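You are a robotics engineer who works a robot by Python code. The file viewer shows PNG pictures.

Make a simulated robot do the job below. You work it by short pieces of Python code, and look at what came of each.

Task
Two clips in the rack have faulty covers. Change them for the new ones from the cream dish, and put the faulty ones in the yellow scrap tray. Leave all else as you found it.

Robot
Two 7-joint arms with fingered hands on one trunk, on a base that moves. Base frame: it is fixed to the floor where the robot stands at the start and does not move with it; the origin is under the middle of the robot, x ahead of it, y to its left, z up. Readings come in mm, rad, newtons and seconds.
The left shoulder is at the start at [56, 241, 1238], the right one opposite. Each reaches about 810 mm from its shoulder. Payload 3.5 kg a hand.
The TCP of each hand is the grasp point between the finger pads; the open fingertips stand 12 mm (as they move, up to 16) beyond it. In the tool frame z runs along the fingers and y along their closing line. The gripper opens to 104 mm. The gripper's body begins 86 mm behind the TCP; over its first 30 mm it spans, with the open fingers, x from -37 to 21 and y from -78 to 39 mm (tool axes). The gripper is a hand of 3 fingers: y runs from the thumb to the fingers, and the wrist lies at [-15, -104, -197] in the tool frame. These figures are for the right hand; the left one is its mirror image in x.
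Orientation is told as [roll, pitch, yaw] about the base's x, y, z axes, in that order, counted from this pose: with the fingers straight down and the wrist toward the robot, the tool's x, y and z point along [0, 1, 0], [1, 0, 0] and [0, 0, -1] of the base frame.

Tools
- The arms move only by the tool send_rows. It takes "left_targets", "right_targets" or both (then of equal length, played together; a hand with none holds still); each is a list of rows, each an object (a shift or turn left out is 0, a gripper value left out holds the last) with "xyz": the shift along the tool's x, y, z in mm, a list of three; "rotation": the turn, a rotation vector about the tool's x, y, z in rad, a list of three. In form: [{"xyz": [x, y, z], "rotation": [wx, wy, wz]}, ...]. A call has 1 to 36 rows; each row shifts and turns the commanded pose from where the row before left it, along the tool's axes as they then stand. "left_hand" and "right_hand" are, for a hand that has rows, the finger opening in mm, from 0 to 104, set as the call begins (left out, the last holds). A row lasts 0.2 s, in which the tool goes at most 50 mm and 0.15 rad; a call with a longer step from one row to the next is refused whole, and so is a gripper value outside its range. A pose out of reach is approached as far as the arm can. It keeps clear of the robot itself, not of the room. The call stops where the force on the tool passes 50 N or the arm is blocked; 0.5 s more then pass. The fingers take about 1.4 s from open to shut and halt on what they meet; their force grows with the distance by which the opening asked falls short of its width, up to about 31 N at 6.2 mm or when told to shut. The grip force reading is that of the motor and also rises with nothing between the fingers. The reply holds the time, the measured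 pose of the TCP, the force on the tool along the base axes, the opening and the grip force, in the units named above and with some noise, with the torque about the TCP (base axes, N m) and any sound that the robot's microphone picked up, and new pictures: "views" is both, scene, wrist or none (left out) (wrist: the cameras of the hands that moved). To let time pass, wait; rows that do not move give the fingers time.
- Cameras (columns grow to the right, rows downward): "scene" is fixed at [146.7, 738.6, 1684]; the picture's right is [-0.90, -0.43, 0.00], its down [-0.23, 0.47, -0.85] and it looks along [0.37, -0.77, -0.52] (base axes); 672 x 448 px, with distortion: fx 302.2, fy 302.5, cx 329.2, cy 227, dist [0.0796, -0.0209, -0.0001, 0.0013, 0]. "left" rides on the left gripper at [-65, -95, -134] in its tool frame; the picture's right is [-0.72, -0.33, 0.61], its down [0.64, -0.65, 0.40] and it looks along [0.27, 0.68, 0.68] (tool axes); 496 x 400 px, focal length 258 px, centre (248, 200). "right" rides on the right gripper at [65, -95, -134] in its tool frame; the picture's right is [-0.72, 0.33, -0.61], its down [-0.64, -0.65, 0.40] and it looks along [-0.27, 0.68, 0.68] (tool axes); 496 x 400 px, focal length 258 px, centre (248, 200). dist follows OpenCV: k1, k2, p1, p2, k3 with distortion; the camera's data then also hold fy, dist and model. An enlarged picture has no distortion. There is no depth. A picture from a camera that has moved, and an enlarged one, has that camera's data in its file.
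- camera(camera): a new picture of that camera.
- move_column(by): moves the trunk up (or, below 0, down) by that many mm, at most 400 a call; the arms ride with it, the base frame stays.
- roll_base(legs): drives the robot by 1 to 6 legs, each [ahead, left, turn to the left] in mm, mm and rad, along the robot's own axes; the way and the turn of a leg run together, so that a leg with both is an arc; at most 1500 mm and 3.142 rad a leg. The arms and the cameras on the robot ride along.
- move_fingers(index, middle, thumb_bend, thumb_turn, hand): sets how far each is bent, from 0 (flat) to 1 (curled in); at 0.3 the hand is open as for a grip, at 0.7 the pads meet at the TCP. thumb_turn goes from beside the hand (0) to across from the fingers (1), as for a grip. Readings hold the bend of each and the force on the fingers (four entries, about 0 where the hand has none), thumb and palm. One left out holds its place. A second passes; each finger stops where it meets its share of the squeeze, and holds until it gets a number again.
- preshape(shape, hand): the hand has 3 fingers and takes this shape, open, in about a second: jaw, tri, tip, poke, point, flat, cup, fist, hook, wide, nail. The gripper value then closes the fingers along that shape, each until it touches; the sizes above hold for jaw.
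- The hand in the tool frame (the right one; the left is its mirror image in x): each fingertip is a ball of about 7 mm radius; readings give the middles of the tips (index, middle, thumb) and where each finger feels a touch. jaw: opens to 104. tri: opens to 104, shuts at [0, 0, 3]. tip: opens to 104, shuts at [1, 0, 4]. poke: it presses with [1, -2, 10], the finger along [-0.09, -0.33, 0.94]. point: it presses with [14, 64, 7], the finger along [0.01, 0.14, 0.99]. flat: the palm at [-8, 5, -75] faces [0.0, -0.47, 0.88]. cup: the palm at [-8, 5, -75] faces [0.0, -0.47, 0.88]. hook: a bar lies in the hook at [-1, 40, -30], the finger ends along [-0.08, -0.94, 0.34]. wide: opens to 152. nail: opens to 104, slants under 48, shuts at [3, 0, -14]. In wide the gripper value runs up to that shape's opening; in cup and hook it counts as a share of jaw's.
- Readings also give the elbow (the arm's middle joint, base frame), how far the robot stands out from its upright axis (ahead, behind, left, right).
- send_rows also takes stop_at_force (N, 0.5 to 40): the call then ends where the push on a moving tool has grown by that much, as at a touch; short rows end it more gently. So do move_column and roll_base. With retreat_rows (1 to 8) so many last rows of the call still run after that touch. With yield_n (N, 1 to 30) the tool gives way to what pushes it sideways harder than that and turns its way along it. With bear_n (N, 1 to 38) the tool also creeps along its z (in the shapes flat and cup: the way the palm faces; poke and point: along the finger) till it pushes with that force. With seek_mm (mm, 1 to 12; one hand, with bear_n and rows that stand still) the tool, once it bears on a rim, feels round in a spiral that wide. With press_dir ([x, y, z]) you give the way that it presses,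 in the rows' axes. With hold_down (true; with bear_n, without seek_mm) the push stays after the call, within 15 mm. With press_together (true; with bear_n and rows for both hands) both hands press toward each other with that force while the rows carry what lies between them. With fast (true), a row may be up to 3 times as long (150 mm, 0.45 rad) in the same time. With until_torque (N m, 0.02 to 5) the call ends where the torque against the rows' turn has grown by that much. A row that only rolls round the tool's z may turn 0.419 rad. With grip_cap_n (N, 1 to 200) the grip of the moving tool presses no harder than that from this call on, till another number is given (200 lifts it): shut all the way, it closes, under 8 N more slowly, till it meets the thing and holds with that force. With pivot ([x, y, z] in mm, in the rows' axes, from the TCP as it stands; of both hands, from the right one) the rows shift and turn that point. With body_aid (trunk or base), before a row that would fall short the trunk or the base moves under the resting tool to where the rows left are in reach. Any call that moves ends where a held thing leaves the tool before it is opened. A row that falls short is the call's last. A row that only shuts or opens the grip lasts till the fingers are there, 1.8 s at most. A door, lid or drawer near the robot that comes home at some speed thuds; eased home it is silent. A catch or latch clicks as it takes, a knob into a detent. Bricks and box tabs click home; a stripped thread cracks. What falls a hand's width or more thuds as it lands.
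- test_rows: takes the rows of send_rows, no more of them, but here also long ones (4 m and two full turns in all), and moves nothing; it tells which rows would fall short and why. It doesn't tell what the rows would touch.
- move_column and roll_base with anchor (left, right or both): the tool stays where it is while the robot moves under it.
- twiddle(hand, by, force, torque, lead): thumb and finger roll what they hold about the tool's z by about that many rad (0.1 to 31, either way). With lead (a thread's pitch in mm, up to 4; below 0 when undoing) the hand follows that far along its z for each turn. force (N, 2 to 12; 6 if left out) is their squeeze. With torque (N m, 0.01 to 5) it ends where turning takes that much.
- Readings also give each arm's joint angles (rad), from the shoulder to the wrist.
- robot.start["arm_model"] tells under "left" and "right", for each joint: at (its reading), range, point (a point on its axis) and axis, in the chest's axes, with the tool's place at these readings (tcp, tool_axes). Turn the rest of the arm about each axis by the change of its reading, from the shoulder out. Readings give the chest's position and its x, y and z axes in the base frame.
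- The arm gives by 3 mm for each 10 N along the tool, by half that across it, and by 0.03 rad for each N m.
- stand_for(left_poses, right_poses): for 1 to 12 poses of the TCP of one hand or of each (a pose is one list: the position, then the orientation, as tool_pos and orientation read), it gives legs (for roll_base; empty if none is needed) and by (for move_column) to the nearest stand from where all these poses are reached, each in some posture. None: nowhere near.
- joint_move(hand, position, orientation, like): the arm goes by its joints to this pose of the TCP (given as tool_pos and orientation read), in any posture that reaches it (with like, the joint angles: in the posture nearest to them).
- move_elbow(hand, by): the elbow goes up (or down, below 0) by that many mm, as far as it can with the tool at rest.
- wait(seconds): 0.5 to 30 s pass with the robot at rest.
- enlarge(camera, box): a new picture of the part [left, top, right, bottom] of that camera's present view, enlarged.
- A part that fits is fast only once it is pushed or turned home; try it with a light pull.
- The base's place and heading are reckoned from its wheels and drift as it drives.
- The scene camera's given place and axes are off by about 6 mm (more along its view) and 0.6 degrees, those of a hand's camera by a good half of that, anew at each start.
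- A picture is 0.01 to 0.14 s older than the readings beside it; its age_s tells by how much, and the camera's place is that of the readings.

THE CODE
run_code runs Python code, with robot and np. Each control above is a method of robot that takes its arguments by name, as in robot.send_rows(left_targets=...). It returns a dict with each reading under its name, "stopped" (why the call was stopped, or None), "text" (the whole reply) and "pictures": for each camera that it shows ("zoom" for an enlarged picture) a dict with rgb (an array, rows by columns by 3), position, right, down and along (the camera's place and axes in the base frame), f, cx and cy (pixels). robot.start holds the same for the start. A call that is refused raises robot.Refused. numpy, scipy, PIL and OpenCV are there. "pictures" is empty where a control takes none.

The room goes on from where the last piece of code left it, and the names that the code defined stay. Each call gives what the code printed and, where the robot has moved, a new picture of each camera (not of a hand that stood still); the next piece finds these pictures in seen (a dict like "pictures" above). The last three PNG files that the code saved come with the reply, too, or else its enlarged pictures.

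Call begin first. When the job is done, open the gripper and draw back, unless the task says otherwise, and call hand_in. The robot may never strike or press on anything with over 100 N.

Request:
begin()

```text
The code runs in /workdir/runs/start0.
time_s: 0.0
left_tool_pos: [437.4, 254.7, 953.1]
left_orientation: [0.002, 0.0, 0.0]
left_wrist_force: [-0.2, 0.2, 0.0]
left_torque: [0.02, 0.0, -0.02]
left_width: 103.8
left_grip_force: 0.0
left_shape: jaw
left_bend: [0.3, 0.3, 0.3, 0.97]
left_finger forces: [0.1, 0.0, 0.0, 0.1, 0.1, 0.0]
left_fingertips: [[-6.2, 58.1, 3.5], [10.6, 58.4, 4.2], [0.1, -58.6, 1.7]]
left_joint angles: [0.297, 0.445, -0.127, 2.293, 0.342, -1.749, 0.387]
left_elbow: [139.9, 368.3, 974.3]
right_tool_pos: [321.3, -127.9, 883.6]
right_orientation: [-0.001, 0.0, 0.002]
right_wrist_force: [0.7, -0.3, -1.0]
right_torque: [-0.01, 0.01, -0.01]
right_width: 103.6
right_grip_force: 0.0
right_shape: jaw
right_bend: [0.3, 0.3, 0.3, 0.97]
right_finger forces: [0.1, 0.1, 0.1, 0.1, 0.1, 0.1]
right_fingertips: [[6.3, 57.9, 2.5], [-10.5, 59.0, 4.0], [-0.3, -59.2, 2.2]]
right_joint angles: [-0.11, 0.183, -0.552, 2.475, -0.298, -1.641, 0.482]
right_elbow: [18.9, -282.2, 940.1]
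trunk travel left (down, up): [-335.0, 420.0]
robot x, y, heading: [5.4, 2.7, -0.001]
stands out: [514.0, 240.0, 434.0, 352.0]
chest position: [36.1, 0.6, 1240.0]
chest axes: [[0.9948, 0.0, -0.1014], [0.0, 1.0, 0.0], [0.1014, 0.0, 0.9948]]
at 0 s; pictures: scene, right, left
```

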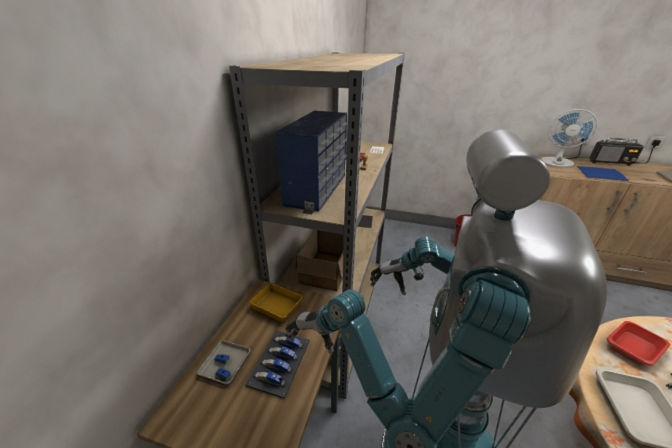

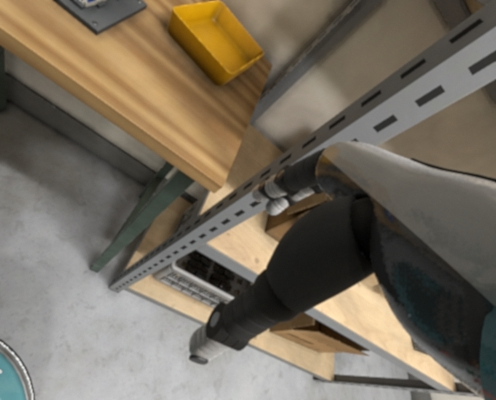

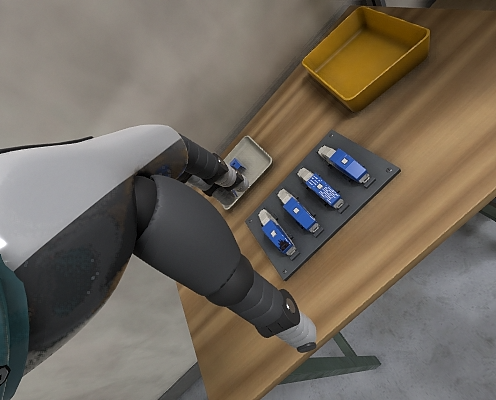

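```python
print(robot.start.keys())
for k,v in robot.start['pictures'].items():
    print(k,{a:b for a,b in v.items() if a!='rgb'})
print(robot.start['arm_model'])
r=robot.enlarge(camera='left',box=[240,120,410,290])
r2=robot.enlarge(camera='scene',box=[190,320,320,410])
print(r['text'])
```

```text
dict_keys(['stopped', 'text', 'time_s', 'left_tool_pos', 'left_orientation', 'left_wrist_force', 'left_torque', 'left_width', 'left_grip_force', 'left_shape', 'left_bend', 'left_finger forces', 'left_fingertips', 'left_joint angles', 'left_elbow', 'right_tool_pos', 'right_orientation', 'right_wrist_force', 'right_torque', 'right_width', 'right_grip_force', 'right_shape', 'right_bend', 'right_finger forces', 'right_fingertips', 'right_joint angles', 'right_elbow', 'trunk travel left (down, up)', 'robot x, y, heading', 'stands out', 'chest position', 'chest axes', 'pictures', 'arm_model'])
scene {'position': array([ 146.7,  738.6, 1684. ]), 'right': array([-0.9025, -0.4308,  0.    ]), 'down': array([-0.2256,  0.4726, -0.8519]), 'along': array([ 0.367 , -0.7688, -0.5237]), 'f': 302.2, 'cx': 329.2, 'cy': 227.0, 'fy': 302.5, 'dist': array([ 0.0796, -0.0209, -0.0001,  0.0013,  0.    ]), 'model': 'radial', 'age_s': 0.125}
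right {'position': array([ 227. ,  -64.6, 1016.9]), 'right': array([ 0.3277, -0.7184,  0.6136]), 'down': array([-0.6519, -0.642 , -0.4035]), 'along': array([ 0.6838, -0.2677, -0.6788]), 'f': 257.9, 'cx': 248.0, 'cy': 200.0, 'age_s': 0.131}
left {'position': array([ 341.3,  190.8, 1088.4]), 'right': array([-0.3266, -0.7195, -0.6128]), 'down': array([-0.6529,  0.6406, -0.4041]), 'along': array([ 0.6833,  0.2682, -0.679 ]), 'f': 257.9, 'cx': 248.0, 'cy': 200.0, 'age_s': 0.119}
{'left': {'at': [0.29758, 0.44558, -0.12811, 2.29336, 0.34121, -1.7483, 0.38711], 'range': [[-1.15192, 2.96706], [-0.40143, 2.56563], [-2.56563, 2.56563], [0.03491, 2.51327], [-2.86234, 2.86234], [-2.00713, 2.00713], [-3.00197, 3.00197]], 'point': [[20.0, 173.5, 0.0], [20.0, 240.5, 0.0], [43.9, 279.5, -78.1], [127.5, 367.2, -253.3], [200.4, 341.2, -200.7], [304.2, 270.9, -58.9], [341.6, 270.9, -99.2]], 'axis': [[0.0, -1.0, 0.0], [0.9561, 0.0, 0.2931], [-0.2645, -0.431, 0.8627], [0.0032, -0.8949, -0.4462], [-0.5485, 0.3715, -0.7491], [-0.2768, -0.926, -0.2566], [-0.6798, 0.0, 0.7334]], 'slides': [False, False, False, False, False, False, False], 'tcp': [428.1, 255.8, -244.5], 'tool_axes': [[-0.0001, 1.0, -0.0001], [0.9948, 0.0001, 0.1015], [0.1015, -0.0001, -0.9948]]}, 'right': {'at': [-0.10961, 0.18343, -0.5517, 2.47488, -0.29845, -1.64026, 0.48101], 'range': [[-1.15192, 2.96706], [-0.40143, 2.56563], [-2.56563, 2.56563], [0.03491, 2.51327], [-2.86234, 2.86234], [-2.00713, 2.00713], [-3.00197, 3.00197]], 'point': [[20.0, -173.5, 0.0], [20.0, -240.5, 0.0], [10.3, -257.0, -88.4], [11.6, -280.7, -300.2], [82.1, -231.2, -263.7], [196.0, -143.7, -140.4], [233.4, -143.7, -180.8]], 'axis': [[0.0, -1.0, 0.0], [-0.994, 0.0, 0.1094], [-0.1075, -0.1825, -0.9773], [0.538, -0.8373, 0.0971], [0.6016, 0.4621, 0.6516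], [0.3405, -0.8862, 0.3141], [0.6791, 0.0008, -0.7341]], 'slides': [False, False, False, False, False, False, False], 'tcp': [319.8, -128.5, -326.1], 'tool_axes': [[-0.0009, 1.0, 0.0002], [0.9949, 0.0009, 0.1006], [0.1006, 0.0002, -0.9949]]}}
2.35 times; it has an f, cx and cy of its own
at 0 s; pictures: 002_zoom.png, 003_zoom.png
```

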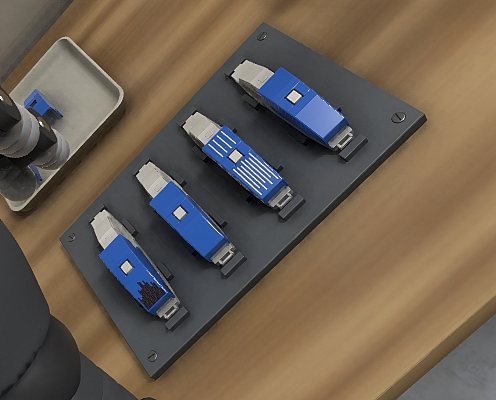

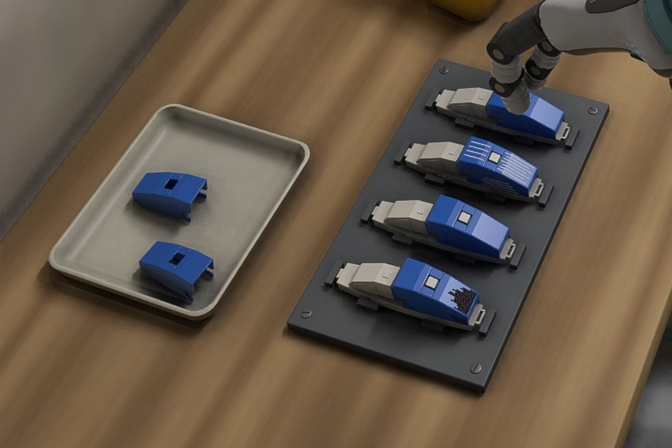

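```python
r=robot.enlarge(camera='scene',box=[245,355,305,395])
r=robot.enlarge(camera='scene',box=[200,345,250,385])
r=robot.enlarge(camera='left',box=[250,190,330,270])
```

```text
at 0 s; pictures: 004_zoom.png, 005_zoom.png, 006_zoom.png
```

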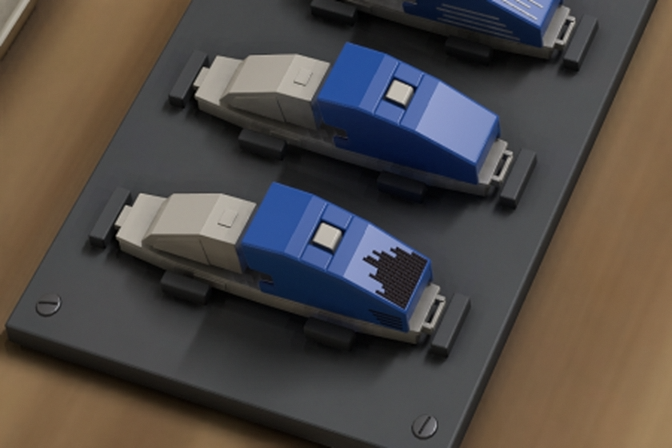

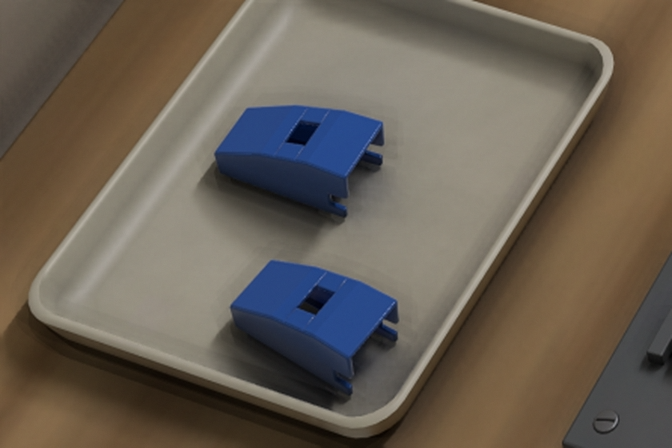

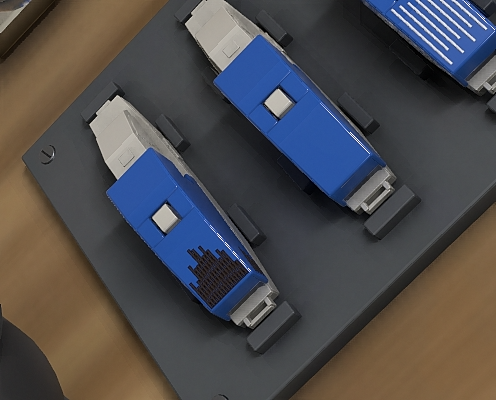

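```python
import cv2, numpy as np
from scipy.spatial.transform import Rotation as Rot
from PIL import Image
np.set_printoptions(precision=2,suppress=True,linewidth=150)
R0=np.array([[0,1,0],[1,0,0],[0,0,-1]],float).T
def ori2R(o): return Rot.from_euler('xyz',o).as_matrix()@R0
def R2ori(R): return Rot.from_matrix(R@R0.T).as_euler('xyz')
def ray(p,u,v):
    if 'dist' in p and p['dist'] is not None:
        K=np.array([[p['f'],0,p['cx']],[0,p.get('fy',p['f']),p['cy']],[0,0,1]])
        x,y=cv2.undistortPoints(np.array([[[u,v]]],float),K,np.array(p['dist']))[0,0]
    else:
        x=(u-p['cx'])/p['f']; y=(v-p['cy'])/p['f']
    d=x*np.array(p['right'])+y*np.array(p['down'])+np.array(p['along'])
    return np.array(p['position'],float),d/np.linalg.norm(d)
def tri(*obs):
    A=np.zeros((3,3));b=np.zeros(3);rs=[]
    for p,u,v in obs:
        o,d=ray(p,u,v);M=np.eye(3)-np.outer(d,d);A+=M;b+=M@o;rs.append((o,M))
    X=np.linalg.solve(A,b)
    return X,[round(float(np.linalg.norm(M@(X-o))),2) for o,M in rs]
def onz(p,u,v,z):
    o,d=ray(p,u,v);return o+d*(z-o[2])/d[2]
def proj(p,X):
    d=np.array(X,float)-p['position'];z=d@p['along']
    x=d@p['right']/z;y=d@p['down']/z
    if 'dist' in p and p['dist'] is not None:
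        k1,k2,p1,p2,k3=p['dist'];r2=x*x+y*y;k=1+k1*r2+k2*r2*r2
        x,y=x*k+2*p1*x*y+p2*(r2+2*x*x),y*k+p1*(r2+2*y*y)+2*p2*x*y
    return np.array([p['cx']+p['f']*x,p['cy']+p.get('fy',p['f'])*y])
zl=robot.enlarge(camera='left',box=[240,120,410,290])['pictures']['zoom']
zs=robot.enlarge(camera='scene',box=[190,320,320,410])['pictures']['zoom']
print({a:b for a,b in zl.items() if a!='rgb'});print({a:b for a,b in zs.items() if a!='rgb'})
for n,a,b in [('btn1',(128,267),(431,282)),('btn2',(180,213),(464,217)),('btn3',(236,156),(495,157)),('scrA',(72,238),(307,314)),('scrB',(152,356),(476,369)),('scrC',(398,117),(592,110)),('scrD',(262,36),(444,70))]:
    print(n,tri((zl,*a),(zs,*b)))
```

```text
{'position': array([ 341.3,  190.8, 1088.4]), 'right': array([-0.33, -0.72, -0.61]), 'down': array([-0.65,  0.64, -0.4 ]), 'along': array([ 0.68,  0.27, -0.68]), 'f': 606.7, 'cx': 66.8, 'cy': 188.2, 'age_s': 0.119}
{'position': array([ 146.7,  738.6, 1684. ]), 'right': array([-0.9 , -0.43,  0.  ]), 'down': array([-0.23,  0.47, -0.85]), 'along': array([ 0.37, -0.77, -0.52]), 'f': 1550.2, 'cx': 709.3, 'cy': -467.1, 'age_s': 0.125}
btn1 (array([550.13, 295.41, 791.35]), [2.48, 2.48])
btn2 (array([555.67, 249.72, 792.9 ]), [2.52, 2.52])
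btn3 (array([561.3 , 203.59, 793.56]), [2.63, 2.63])
scrA (array([620.13, 332.91, 764.93]), [3.06, 3.06])
scrB (array([506.34, 317.77, 764.92]), [3.15, 3.15])
scrC (array([532.8 , 125.14, 765.8 ]), [2.46, 2.46])
scrD (array([645.71, 141.05, 767.04]), [2.8, 2.8])
at 0 s; pictures: 007_zoom.png, 008_zoom.png
```

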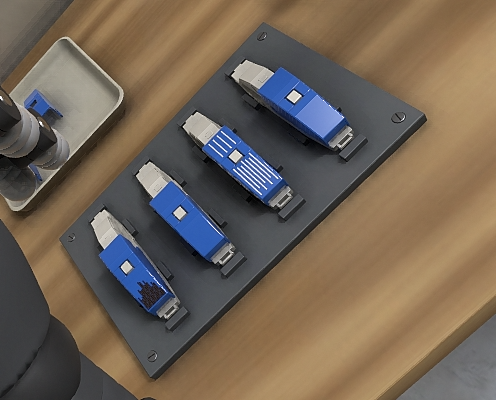

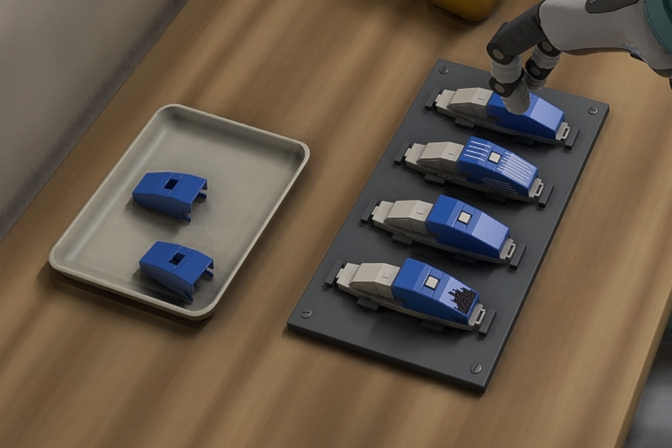

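```python
last={'r':robot.start}
def upd(r):
    last['r']=r; return r
def pose(h,r=None):
    r=r or last['r']
    return np.array(r[h+'_tool_pos'],float),ori2R(r[h+'_orientation'])
def mkrows(p0,Ra,p1,Rb,step=40,rstep=0.13,n=None):
    rv=Rot.from_matrix(Ra.T@Rb).as_rotvec()
    d=np.array(p1,float)-p0
    if n is None: n=max(1,int(np.ceil(np.linalg.norm(d)/step)),int(np.ceil(np.linalg.norm(rv)/rstep)))
    rows=[];R=Ra.copy()
    for i in range(n):
        rows.append({'xyz':[float(x) for x in R.T@d/n],'rotation':[float(x) for x in rv/n]})
        R=R@Rot.from_rotvec(rv/n).as_matrix()
    return rows
def show(r,h):
    print(h,'t',r['time_s'],'pos',r[h+'_tool_pos'],'ori',r[h+'_orientation'],'F',r[h+'_wrist_force'],'T',r[h+'_torque'],'w',r[h+'_width'],'g',r[h+'_grip_force'],'STOP' if r['stopped'] else '',r['stopped'] or '')
    for l in r['text'].split('\n'):
        if any(w in l.lower() for w in ['sound','heard','click','thud','short','microph','crack']): print('   >>',l)
def goto(h,p,R=None,step=40,rstep=0.13,test=False,quiet=False,**kw):
    p0,Ra=pose(h)
    if R is None: R=Ra
    elif np.shape(R)==(3,): R=ori2R(R)
    rows=mkrows(p0,Ra,p,R,step,rstep)
    if test:
        t=robot.test_rows(**{h+'_targets':rows}); print(t['text']); return t
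    for i in range(0,len(rows),36):
        r=upd(robot.send_rows(**{h+'_targets':rows[i:i+36]},**kw))
        if r['stopped']: break
    if not quiet or r['stopped']: show(r,h)
    return r
def zoomat(cam,X,half=40,save=None,pic=None):
    p=pic or robot.camera(camera=cam)['pictures'][cam]
    u,v=proj(p,X);H,W=p['rgb'].shape[:2]
    hw=half*W/H
    u=min(max(u,hw),W-hw);v=min(max(v,half),H-half)
    z=robot.enlarge(camera=cam,box=[int(round(u-hw)),int(round(v-half)),int(round(u+hw)),int(round(v+half))])['pictures']['zoom']
    if save: Image.fromarray(z['rgb']).resize((z['rgb'].shape[1]*2,z['rgb'].shape[0]*2),Image.LANCZOS).save(save)
    return z
goto('left',[490,235,860],[0,0,0],test=True)
r=goto('left',[490,235,860],[0,0,0])
print(r['text'])
a1=zoomat('left',[555,295,785],36,'a1.png')
a2=zoomat('left',[560,205,785],40,'a2.png')
```

```text
every row is in reach
left fingertips at the last pose, as now bent (base frame): [[548.0, 230.0, 858.0], [549.0, 247.0, 857.0], [431.0, 236.0, 859.0]]
left t 1.1 pos [489.9, 236.6, 860.5] ori [0.002, 0.002, 0.0] F [-0.5, -0.3, 0.5] T [0.03, 0.01, -0.02] w 103.8 g 0.1  
time_s: 1.1
left_tool_pos: [489.9, 236.6, 860.5]
left_orientation: [0.002, 0.002, 0.0]
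left_wrist_force: [-0.5, -0.3, 0.5]
left_torque: [0.03, 0.01, -0.02]
left_width: 103.8
left_grip_force: 0.1
left_shape: jaw
left_bend: [0.3, 0.3, 0.3, 0.97]
left_finger forces: [0.1, 0.0, 0.1, 0.0, 0.0, 0.1]
left_fingertips: [[-6.2, 58.1, 3.5], [10.6, 58.4, 4.2], [0.1, -58.6, 1.7]]
left_joint angles: [0.291, 0.363, -0.25, 1.943, 0.204, -1.407, 0.356]
left_elbow: [138.5, 339.5, 963.5]
right_tool_pos: [321.2, -127.8, 883.7]
right_orientation: [-0.001, 0.0, 0.002]
right_wrist_force: [0.7, 0.3, 0.2]
right_torque: [0.02, -0.02, 0.01]
right_width: 103.6
right_grip_force: 0.1
right_shape: jaw
right_bend: [0.3, 0.3, 0.3, 0.97]
right_finger forces: [0.1, 0.0, 0.0, 0.0, 0.1, 0.1]
right_fingertips: [[6.3, 57.9, 2.5], [-10.5, 59.0, 4.0], [-0.3, -59.2, 2.2]]
right_joint angles: [-0.11, 0.183, -0.552, 2.475, -0.298, -1.641, 0.482]
right_elbow: [18.9, -282.2, 940.1]
left joints allow a turn about the tool's z of: [3.491, -1.745]
trunk travel left (down, up): [-335.0, 420.0]
robot x, y, heading: [5.4, 2.7, -0.001]
stands out: [565.0, 240.0, 407.0, 351.0]
chest position: [36.0, 0.6, 1240.1]
chest axes: [[0.9949, 0.0, -0.1013], [0.0, 1.0, 0.0], [0.1013, 0.0, 0.9949]]
at 1 s; pictures: scene, left, a1.png, a2.png
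```

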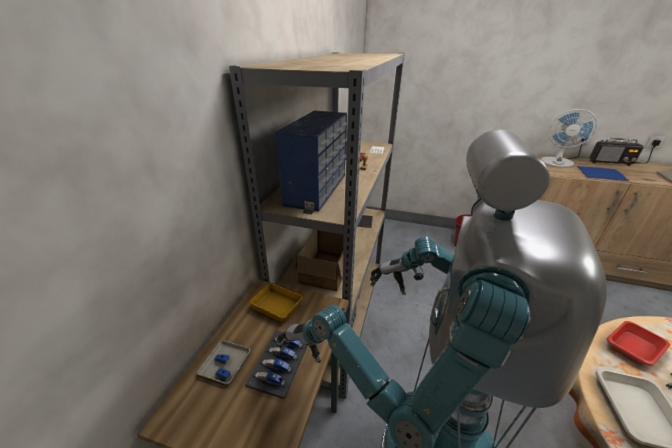

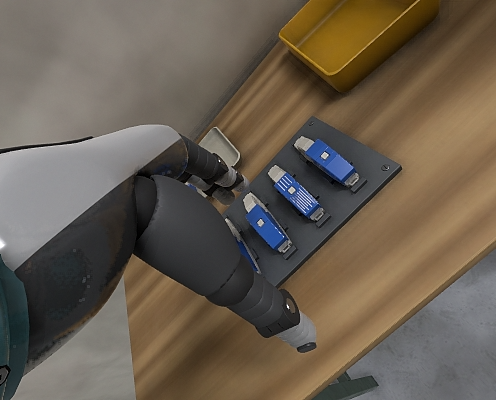

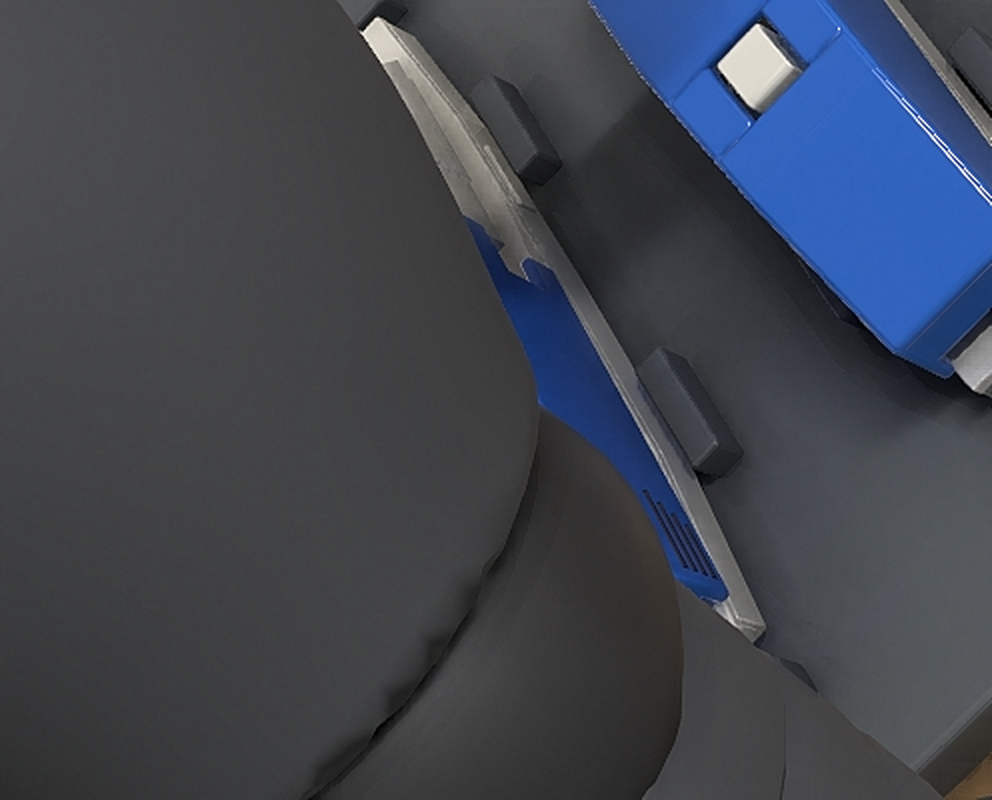

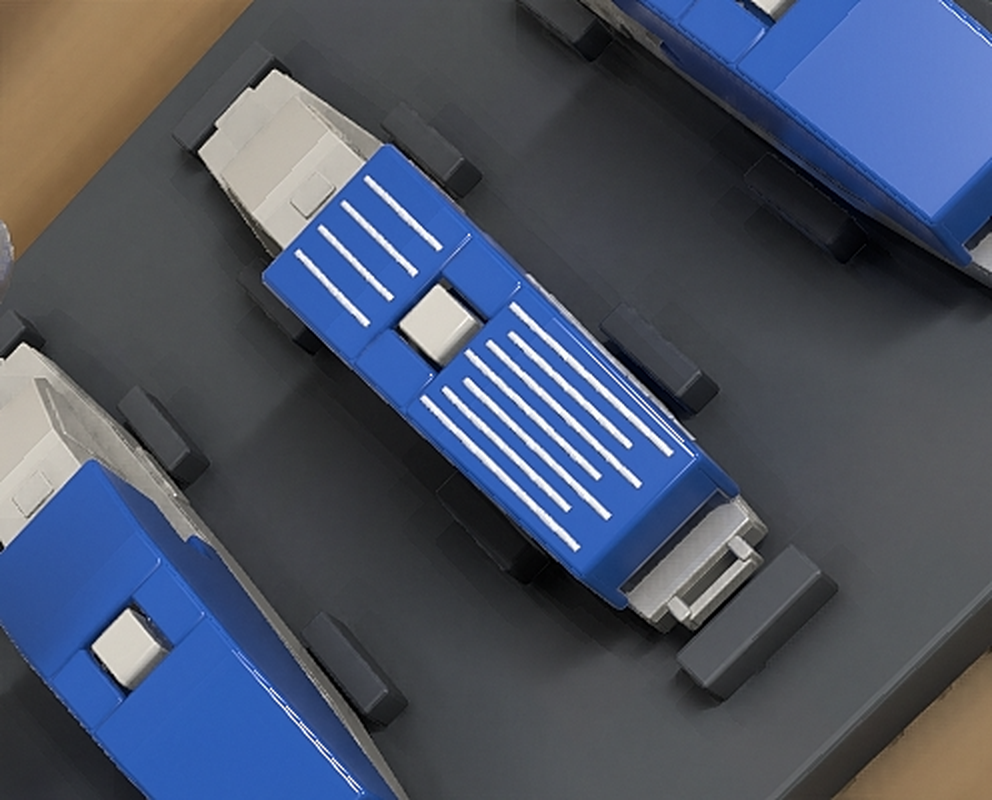

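```python
S=robot.start['pictures']['scene'];Rr=robot.start['pictures']['right'];L0=robot.start['pictures']['left']
print('post foot',onz(S,343,397,0),onz(Rr,115,289,0))
print('table corner',tri((S,348,299),(Rr,218,191)))
for n,uv in [('tbl near-left-wall',(139,434)),('tbl front',(297,447)),('tbl corner',(348,299)),('tbl wall right',(256,281))]:
    print(n,onz(S,*uv,756))
print('tray',tri((S,250,303),(L0,302,62)),tri((S,282,315),(L0,350,101)),tri((S,303,296),(L0,430,30)),tri((S,271,283),(L0,361,7)))
for uv in [(170,104),(308,148),(205,315),(50,260)]: print('dish',onz(zs,*uv,772))
for uv in [(171,184),(177,258)]: print('cover',onz(zs,*uv,778))
print('shelf top',tri((S,355,72),(S,355,73))[0] if False else '')
for uv in [(355,72),(355,222)]:
    o,d=ray(S,*uv); 
    for y in [-50,-100]: print(uv,o+d*(y-o[1])/d[1])
```

```text
post foot [ 491.31 -157.79    0.  ] [ 486.8  -171.06    0.  ]
table corner (array([ 469.58, -125.48,  758.89]), [6.94, 6.94])
tbl near-left-wall [801.93 565.83 756.  ]
tbl front [396.26 414.68 756.  ]
tbl corner [ 476.4  -135.66  756.  ]
tbl wall right [895.23 -60.66 756.  ]
tray (array([805.65,  85.17, 799.8 ]), [4.64, 4.64]) (array([655.7 ,  87.01, 792.66]), [3.22, 3.22]) (array([624.54, -20.1 , 815.62]), [2.17, 2.17]) (array([792.07, -38.45, 804.31]), [2.01, 2.01])
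dish [797.71 254.24 772.  ]
dish [687.64 241.44 772.  ]
dish [669.68 365.36 772.  ]
dish [783.84 379.13 772.  ]
cover [748.61 306.2  778.  ]
cover [708.05 345.79 778.  ]
shelf top 
(355, 72) [ 453.22  -50.   1611.67]
(355, 72) [ 472.65 -100.   1607.09]
(355, 222) [ 431.51  -50.   1189.88]
(355, 222) [ 449.57 -100.   1158.55]
at 1 s; pictures: none, as the robot has not moved
```

```python
def campose(h,p,R):
    c=np.array([-65,-95,-134.]) if h=='left' else np.array([65,-95,-134.])
    return np.array(p)+R@c
R=Rot.from_euler('z',1.3).as_matrix()@Rot.from_euler('y',-0.35).as_matrix()@R0
p=np.array([510,130,850.])
print(campose('left',p,R))
t=goto('left',p,R,test=True)
```

```text
[536.47 -17.65 943.3 ]
every row is in reach
left fingertips at the last pose, as now bent (base frame): [[531.0, 181.0, 868.0], [515.0, 187.0, 867.0], [496.0, 76.0, 829.0]]
at 1 s; pictures: scene
```

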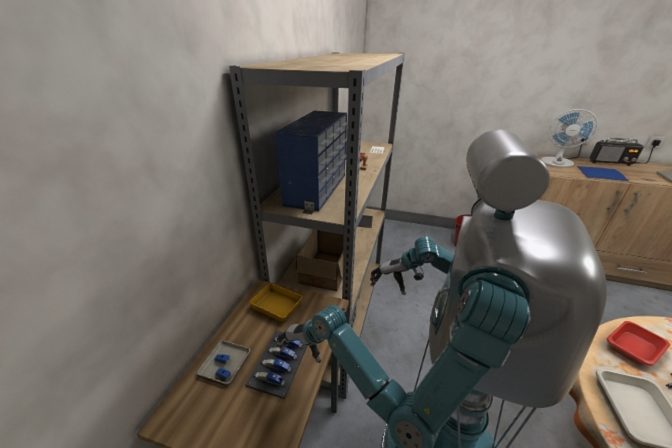

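```python
def camaxes(h):
    if h=='left': return np.array([-65,-95,-134.]),np.array([-0.7195,-0.3266,0.6128]),np.array([0.6406,-0.6529,0.4041]),np.array([0.2682,0.6833,0.679])
    return np.array([65,-95,-134.]),np.array([-0.7195,0.3266,-0.6128]),np.array([-0.6406,-0.6529,0.4041]),np.array([-0.2682,0.6833,0.679])
def viewpos(h,R,X,uv,dist):
    c,r,d,a=camaxes(h)
    v=r*(uv[0]-248)/258+d*(uv[1]-200)/258+a;v/=np.linalg.norm(v)
    print('view dir',R@v,'in tool',c+v*dist)
    return np.array(X,float)-R@(c+v*dist)
def RR(yaw=0,pitch=0,roll=0): return Rot.from_euler('xyz',[roll,pitch,yaw]).as_matrix()@R0
R=RR(-1.3,-0.35)
for uv in [(330,200),(300,120),(380,260),(300,170)]:
    print(uv,viewpos('left',R,[560,297,780],uv,220))
```

```text
view dir [ 0.25 -0.77 -0.59] in tool [-56.71  26.51  49.21]
(330, 200) [603.47 352.43 817.14]
view dir [ 0.18 -0.92 -0.33] in tool [-80.57  74.2    5.75]
(300, 120) [618.46 387.61 759.96]
view dir [ 0.21 -0.59 -0.78] in tool [-55.59 -25.11  74.39]
(380, 260) [613.05 313.72 858.49]
view dir [ 0.28 -0.84 -0.46] in tool [-54.56  53.59  27.9 ]
(300, 170) [596.55 369.32 787.84]
at 1 s; pictures: none, as the robot has not moved
```

```python
R=RR(-1.48,-0.45)
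p=viewpos('left',R,[560,297,780],(335,205),235);print(p)
goto('left',[530,320,900],RR(-0.7,-0.2))
goto('left',p+[0,0,50],R)
goto('left',p,R,test=True)
r=goto('left',p,R,stop_at_force=5)
b1=zoomat('left',[562,297,780],50,'a1.png')
b2=zoomat('left',[562,305,778],33,'a2.png')
```

```text
view dir [ 0.11 -0.84 -0.53] in tool [-56.54  29.8   64.94]
[611.31 356.98 825.51]
left t 2.8 pos [529.7, 319.8, 900.7] ori [-0.004, -0.206, -0.698] F [-0.2, 0.3, 0.0] T [0.0, -0.02, 0.01] w 103.8 g 0.0  
left t 4.4 pos [579.2, 341.1, 886.4] ori [-0.022, -0.355, -1.166] F [0.0, 0.8, 1.4] T [-0.02, 0.0, -0.01] w 103.8 g 0.1  
   >> left hand out of reach, approached as far as the arm can: row 5 (row 5: the arm is stretched; short by 10.0 mm and 0.087 rad)
left hand would fall short: row 1, 2, 3 (row 1: the arm is stretched; short by 22.0 mm and 0.105 rad; the last pose is in reach with the trunk moved by -300.0 mm; with body_aid the robot looks for a place from which the rows are in reach)
left fingertips at the last pose, as now bent (base frame): [[610.0, 304.0, 847.0], [627.0, 304.0, 846.0], [607.0, 409.0, 797.0]]
left t 4.9 pos [580.3, 342.6, 883.5] ori [-0.024, -0.358, -1.172] F [1.1, 0.0, 0.1] T [0.01, -0.01, -0.01] w 103.8 g 0.1  
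   >> left hand out of reach, approached as far as the arm can: row 1 (row 1: the arm is stretched; short by 22.0 mm and 0.105 rad)
at 5 s; pictures: scene, left, a1.png, a2.png
```

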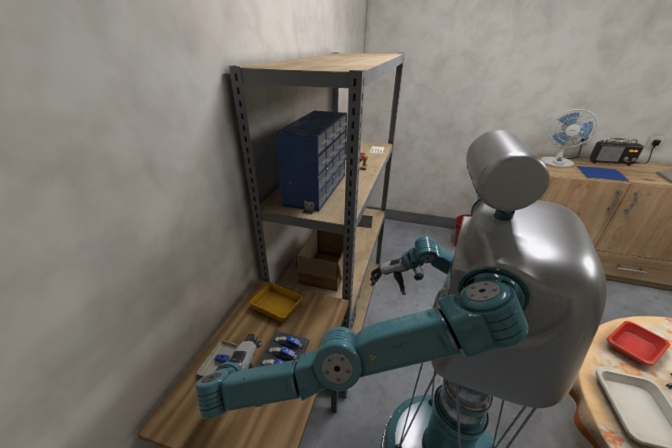

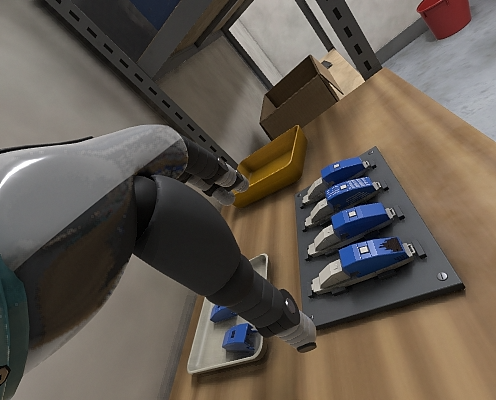

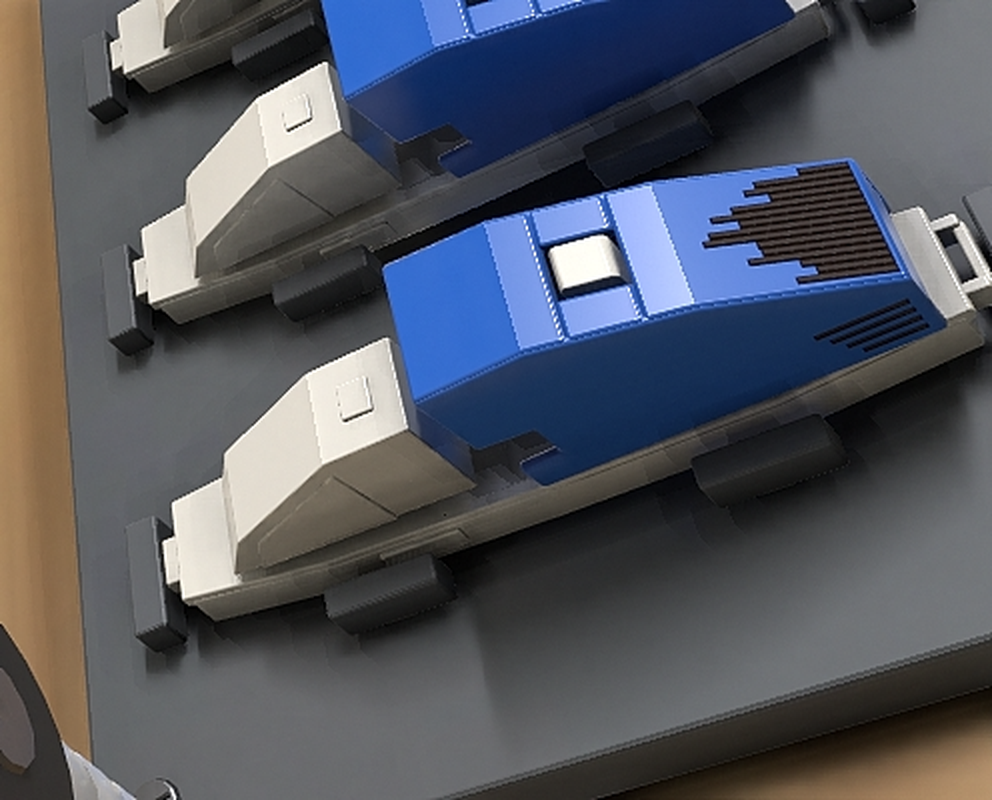

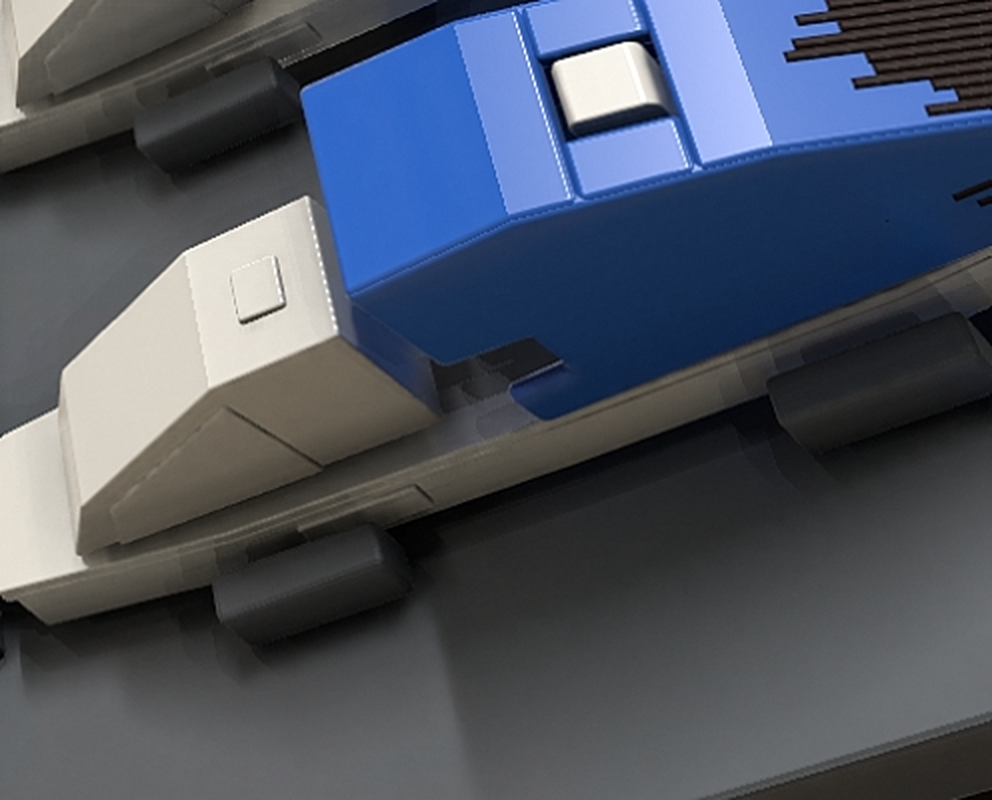

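```python
for uv in [(572,385),(585,345),(610,322),(590,430),(660,317)]:
    print('round table',onz(S,*uv,750))
print('leg foot',onz(S,334,410,0),onz(Rr,95,268,0),onz(L0,378,362,0))
z=robot.enlarge(camera='scene',box=[280,300,502,448])
c1=zoomat('left',[725,330,775],45,'a2.png')
print(last['r']['text'])
Image.fromarray(z['pictures']['zoom']['rgb']).save('a1.png')
```

```text
round table [-280.06 -112.87  750.  ]
round table [-345.21 -306.65  750.  ]
round table [-446.7 -471.4  750. ]
round table [-299.48   17.59  750.  ]
round table [-615.64 -584.26  750.  ]
leg foot [508.08 -75.74   0.  ] [507.95 -74.14   0.  ] [436.45 460.69   0.  ]
time_s: 4.9
left_tool_pos: [580.3, 342.6, 883.5]
left_orientation: [-0.024, -0.358, -1.172]
left_wrist_force: [1.1, 0.0, 0.1]
left_torque: [0.01, -0.01, -0.01]
left_width: 103.8
left_grip_force: 0.1
left_shape: jaw
left_bend: [0.3, 0.3, 0.3, 0.97]
left_finger forces: [0.0, 0.0, 0.0, 0.0, 0.0, 0.1]
left_fingertips: [[-6.2, 58.1, 3.5], [10.6, 58.4, 4.2], [0.1, -58.6, 1.7]]
left_joint angles: [1.159, 0.496, -0.253, 0.204, 1.484, -1.491, -1.812]
left_elbow: [304.9, 378.2, 1129.7]
left hand out of reach, approached as far as the arm can: row 1 (row 1: the arm is stretched; short by 22.0 mm and 0.105 rad)
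right_tool_pos: [321.5, -128.3, 883.3]
right_orientation: [-0.001, 0.001, 0.0]
right_wrist_force: [0.0, 0.5, -0.8]
right_torque: [0.03, 0.01, 0.01]
right_width: 103.6
right_grip_force: 0.0
right_shape: jaw
right_bend: [0.3, 0.3, 0.3, 0.97]
right_finger forces: [0.1, 0.0, 0.0, 0.0, 0.0, 0.1]
right_fingertips: [[6.3, 57.9, 2.5], [-10.5, 59.0, 4.0], [-0.3, -59.2, 2.2]]
right_joint angles: [-0.108, 0.183, -0.552, 2.477, -0.298, -1.642, 0.48]
right_elbow: [18.2, -282.0, 939.0]
left joints allow a turn about the tool's z of: [0.0, 0.0]
trunk travel left (down, up): [-335.0, 420.0]
robot x, y, heading: [5.4, 2.7, -0.001]
stands out: [625.0, 240.0, 562.0, 352.0]
chest position: [38.1, 0.1, 1240.0]
chest axes: [[0.9948, 0.0, -0.1022], [0.0, 1.0, 0.0004], [0.1022, -0.0004, 0.9948]]
at 5 s; pictures: a2.png, a1.png
```

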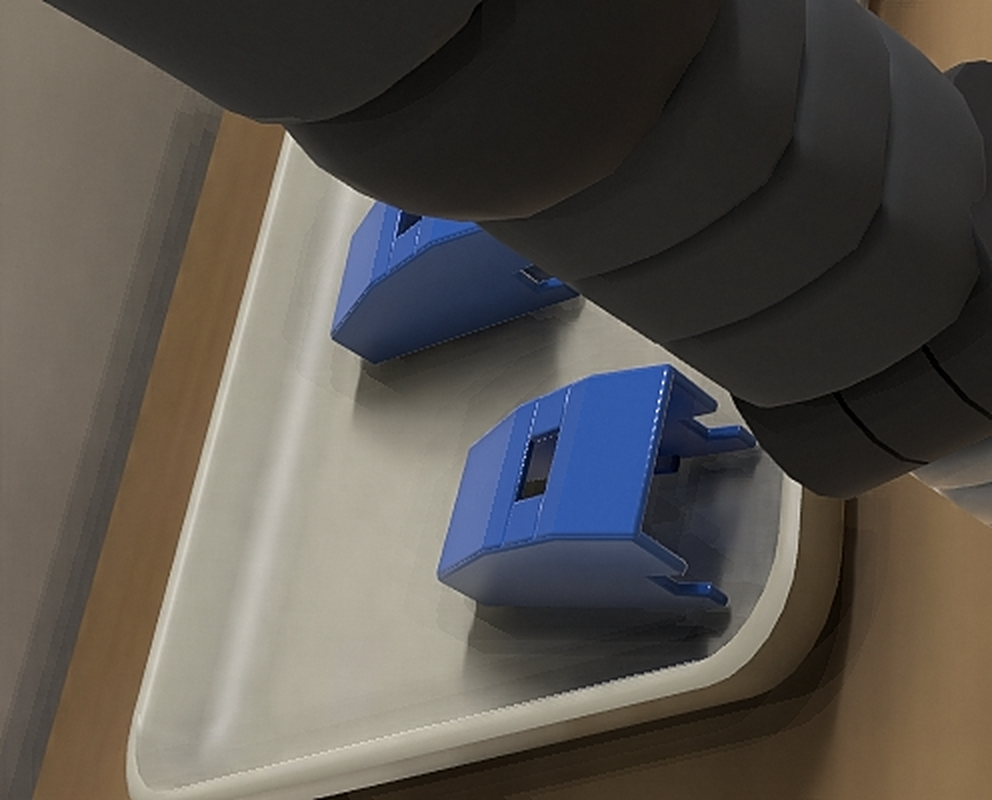

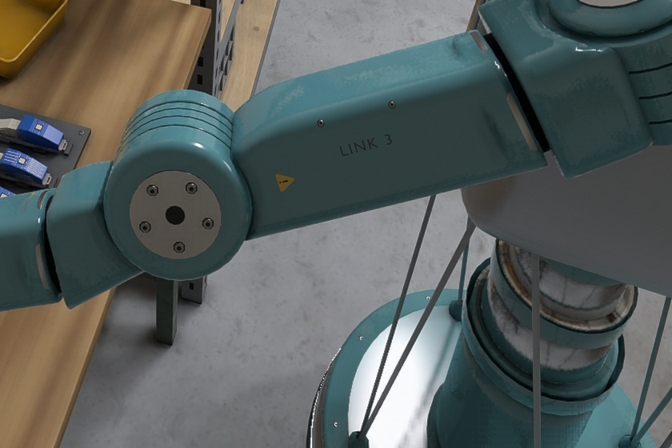

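```python
goto('left',[420,290,980],RR(-0.3,0))
goto('right',[330,-150,980],RR(0.0,0))
def P(p,yaw,pitch=0,roll=0): return [float(x) for x in p]+[roll,pitch,yaw]
s=robot.stand_for(left_poses=[P([550,296,778],-1.44),P([561,204,778],-1.44),P([748,306,770],-1.5),P([708,346,770],-1.3),P([715,30,840],-0.5)])
print(s['text'])
s=robot.stand_for(left_poses=[P([550,296,778],-1.44),P([561,204,778],-1.44),P([748,306,770],-1.5),P([708,346,770],-1.3),P([715,30,840],-0.5),P([550,296,778],1.7),P([561,204,778],1.7)])
print(s['text'])
s=robot.stand_for(right_poses=[P([550,296,778],1.7),P([561,204,778],1.7),P([748,306,770],1.6),P([708,346,770],1.8),P([715,30,840],0.5),P([550,296,778],-1.44),P([561,204,778],-1.44)])
print(s['text'])
```

```text
left t 7.3 pos [419.6, 289.9, 980.0] ori [0.005, 0.0, -0.298] F [0.9, -0.2, 0.0] T [-0.02, 0.0, 0.0] w 103.8 g 0.0  
right t 7.8 pos [323.4, -132.3, 898.5] ori [-0.001, 0.0, 0.002] F [0.3, 0.5, -0.4] T [0.0, 0.0, -0.03] w 103.6 g 0.1  
   >> right hand out of reach, approached as far as the arm can: row 1 (row 1: joint 4 at its end (1 is at the shoulder); short by 19.0 mm and 0.0 rad)
legs: [[150.0, 0.0, 0.0]]
by: -300.0
legs: [[150.0, 0.0, 0.0]]
by: -300.0
legs: [[150.0, 150.0, 0.0], [0.0, 0.0, 0.262]]
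by: -300.0
at 8 s; pictures: scene, right, left
```

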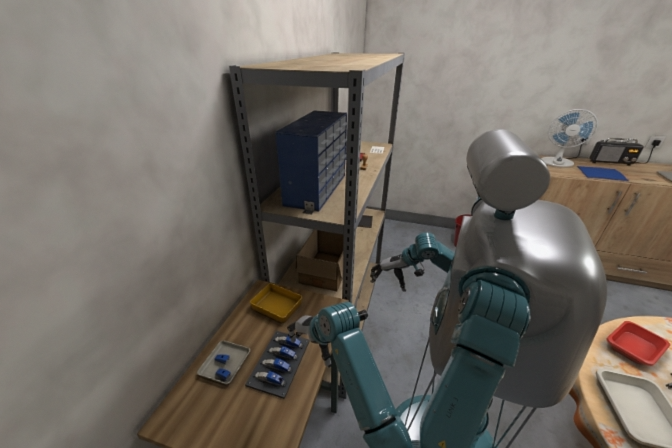

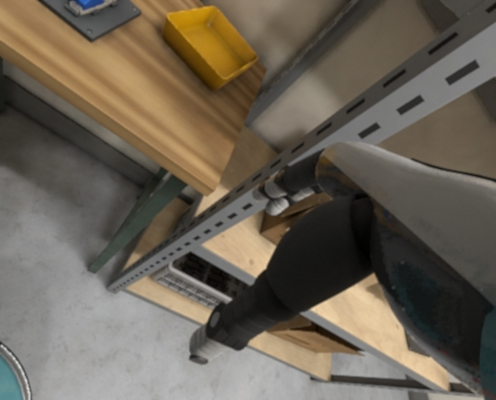

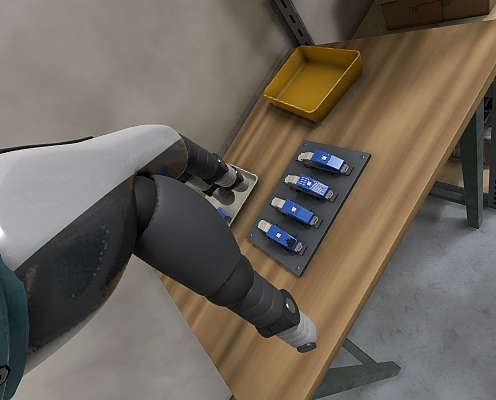

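```python
r=upd(robot.roll_base(legs=[[0,200,0]]));show(r,'left');show(r,'right');print(r['robot x, y, heading'])
goto('right',[400,20,930],RR(0.3,0))
goto('right',[430,0,1000],RR(0.3,0))
print(last['r']['text'])
```

```text
left t 9.7 pos [419.0, 485.7, 979.5] ori [0.001, 0.004, -0.298] F [-0.5, -0.2, -0.7] T [0.02, 0.0, 0.04] w 103.8 g 0.1  
right t 9.7 pos [323.0, 66.3, 897.8] ori [-0.001, 0.0, 0.002] F [0.7, -0.7, 0.3] T [0.0, -0.01, 0.0] w 103.6 g 0.0  
[-0.5, 199.5, -0.001]
right t 10.9 pos [399.9, 19.9, 929.1] ori [0.0, 0.001, 0.299] F [0.6, -0.3, 0.4] T [-0.02, 0.0, -0.01] w 103.6 g 0.1  
right t 11.8 pos [429.4, -2.8, 999.5] ori [0.0, 0.003, 0.298] F [0.0, -0.3, -0.5] T [-0.02, -0.02, -0.02] w 103.7 g 0.1  
time_s: 11.8
left_tool_pos: [419.0, 485.7, 979.7]
left_orientation: [0.001, 0.004, -0.298]
left_wrist_force: [0.1, -0.1, 0.6]
left_torque: [0.01, -0.01, -0.01]
left_width: 103.8
left_grip_force: 0.1
left_shape: jaw
left_bend: [0.3, 0.3, 0.3, 0.97]
left_finger forces: [0.0, 0.0, 0.0, 0.1, 0.1, 0.1]
left_fingertips: [[-6.2, 58.1, 3.5], [10.6, 58.4, 4.2], [0.1, -58.6, 1.7]]
left_joint angles: [0.258, 0.895, -0.087, 2.297, 0.862, -1.464, 0.34]
left_elbow: [115.4, 673.7, 1054.2]
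right_tool_pos: [429.4, -2.8, 999.5]
right_orientation: [0.0, 0.003, 0.298]
right_wrist_force: [0.0, -0.3, -0.5]
right_torque: [-0.02, -0.02, -0.02]
right_width: 103.7
right_grip_force: 0.1
right_shape: jaw
right_bend: [0.3, 0.3, 0.3, 0.97]
right_finger forces: [0.1, 0.0, 0.1, 0.0, 0.0, 0.0]
right_fingertips: [[6.3, 57.9, 2.5], [-10.5, 59.0, 4.0], [-0.3, -59.2, 2.2]]
right_joint angles: [0.463, 0.368, -0.183, 2.335, 0.499, -1.901, 0.237]
right_elbow: [181.0, -149.4, 984.6]
right joints allow a turn about the tool's z of: [0.349, -3.84]
trunk travel left (down, up): [-335.0, 419.0]
robot x, y, heading: [1.3, 194.6, 0.004]
stands out: [507.0, 240.0, 552.0, 408.0]
chest position: [35.9, 196.6, 1241.2]
chest axes: [[0.9949, 0.0008, -0.1007], [-0.0008, 1.0, 0.0001], [0.1007, -0.0001, 0.9949]]
at 12 s; pictures: scene, right, left
```

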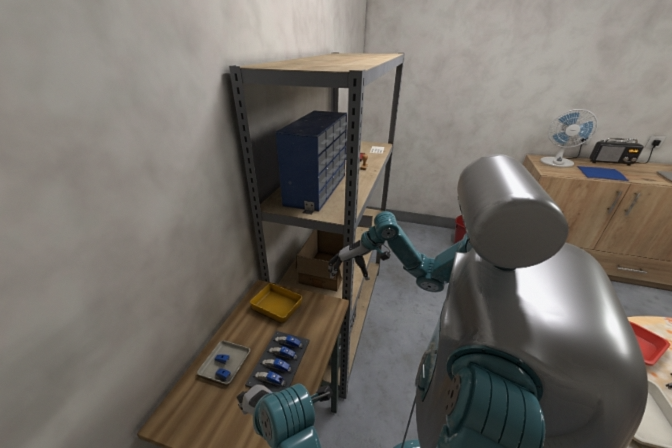

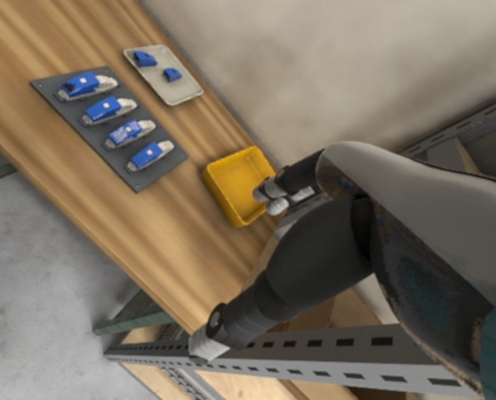

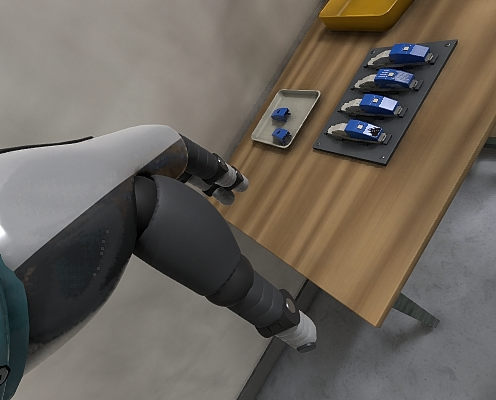

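```python
goto('right',[420,90,1000],RR(0.3,0))
r=upd(robot.roll_base(legs=[[140,20,0.0]]));show(r,'left');show(r,'right');print(r['robot x, y, heading'])
r=upd(robot.move_column(by=-100))
print(r['text'])
```

```text
right t 12.8 pos [421.1, 91.8, 1002.3] ori [-0.004, -0.005, 0.303] F [-0.7, 0.7, -0.7] T [-0.02, -0.02, 0.02] w 103.7 g 0.0  
left t 14.4 pos [558.0, 507.3, 978.8] ori [0.002, 0.003, -0.296] F [-0.7, 0.7, -0.3] T [0.01, 0.04, 0.0] w 103.8 g 0.1  
right t 14.4 pos [560.4, 112.0, 1003.5] ori [-0.002, -0.005, 0.308] F [0.3, -0.5, -0.3] T [-0.01, 0.04, -0.01] w 103.7 g 0.1  
[137.1, 213.3, 0.002]
time_s: 16.2
left_tool_pos: [557.2, 508.3, 881.0]
left_orientation: [0.005, 0.0, -0.298]
left_wrist_force: [0.4, -0.9, -0.5]
left_torque: [0.0, 0.05, -0.01]
left_width: 103.8
left_grip_force: 0.1
left_shape: jaw
left_bend: [0.3, 0.3, 0.3, 0.97]
left_finger forces: [0.0, 0.1, 0.1, 0.0, 0.0, 0.0]
left_fingertips: [[-6.2, 58.1, 3.5], [10.6, 58.4, 4.2], [0.1, -58.6, 1.7]]
left_joint angles: [0.215, 1.084, -0.07, 2.405, 0.901, -1.33, 0.482]
left_elbow: [253.6, 720.6, 996.6]
right_tool_pos: [559.7, 111.8, 902.8]
right_orientation: [-0.001, -0.01, 0.308]
right_wrist_force: [-0.5, -0.3, 0.0]
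right_torque: [0.03, 0.03, 0.03]
right_width: 103.7
right_grip_force: 0.0
right_shape: jaw
right_bend: [0.3, 0.3, 0.3, 0.97]
right_finger forces: [0.0, 0.1, 0.0, 0.0, 0.0, 0.0]
right_fingertips: [[6.3, 57.9, 2.5], [-10.5, 59.0, 4.0], [-0.3, -59.2, 2.2]]
right_joint angles: [0.63, 0.264, -0.553, 2.428, 0.298, -2.004, 0.501]
right_elbow: [377.4, -81.9, 883.9]
trunk travel left (down, up): [-235.0, 519.0]
robot x, y, heading: [137.5, 213.4, 0.002]
stands out: [498.0, 240.0, 584.0, 374.0]
chest position: [204.3, 216.1, 1142.6]
chest axes: [[0.983, 0.0034, -0.1836], [-0.0035, 1.0, 0.0], [0.1836, 0.0006, 0.983]]
at 16 s; pictures: scene, right, left
```

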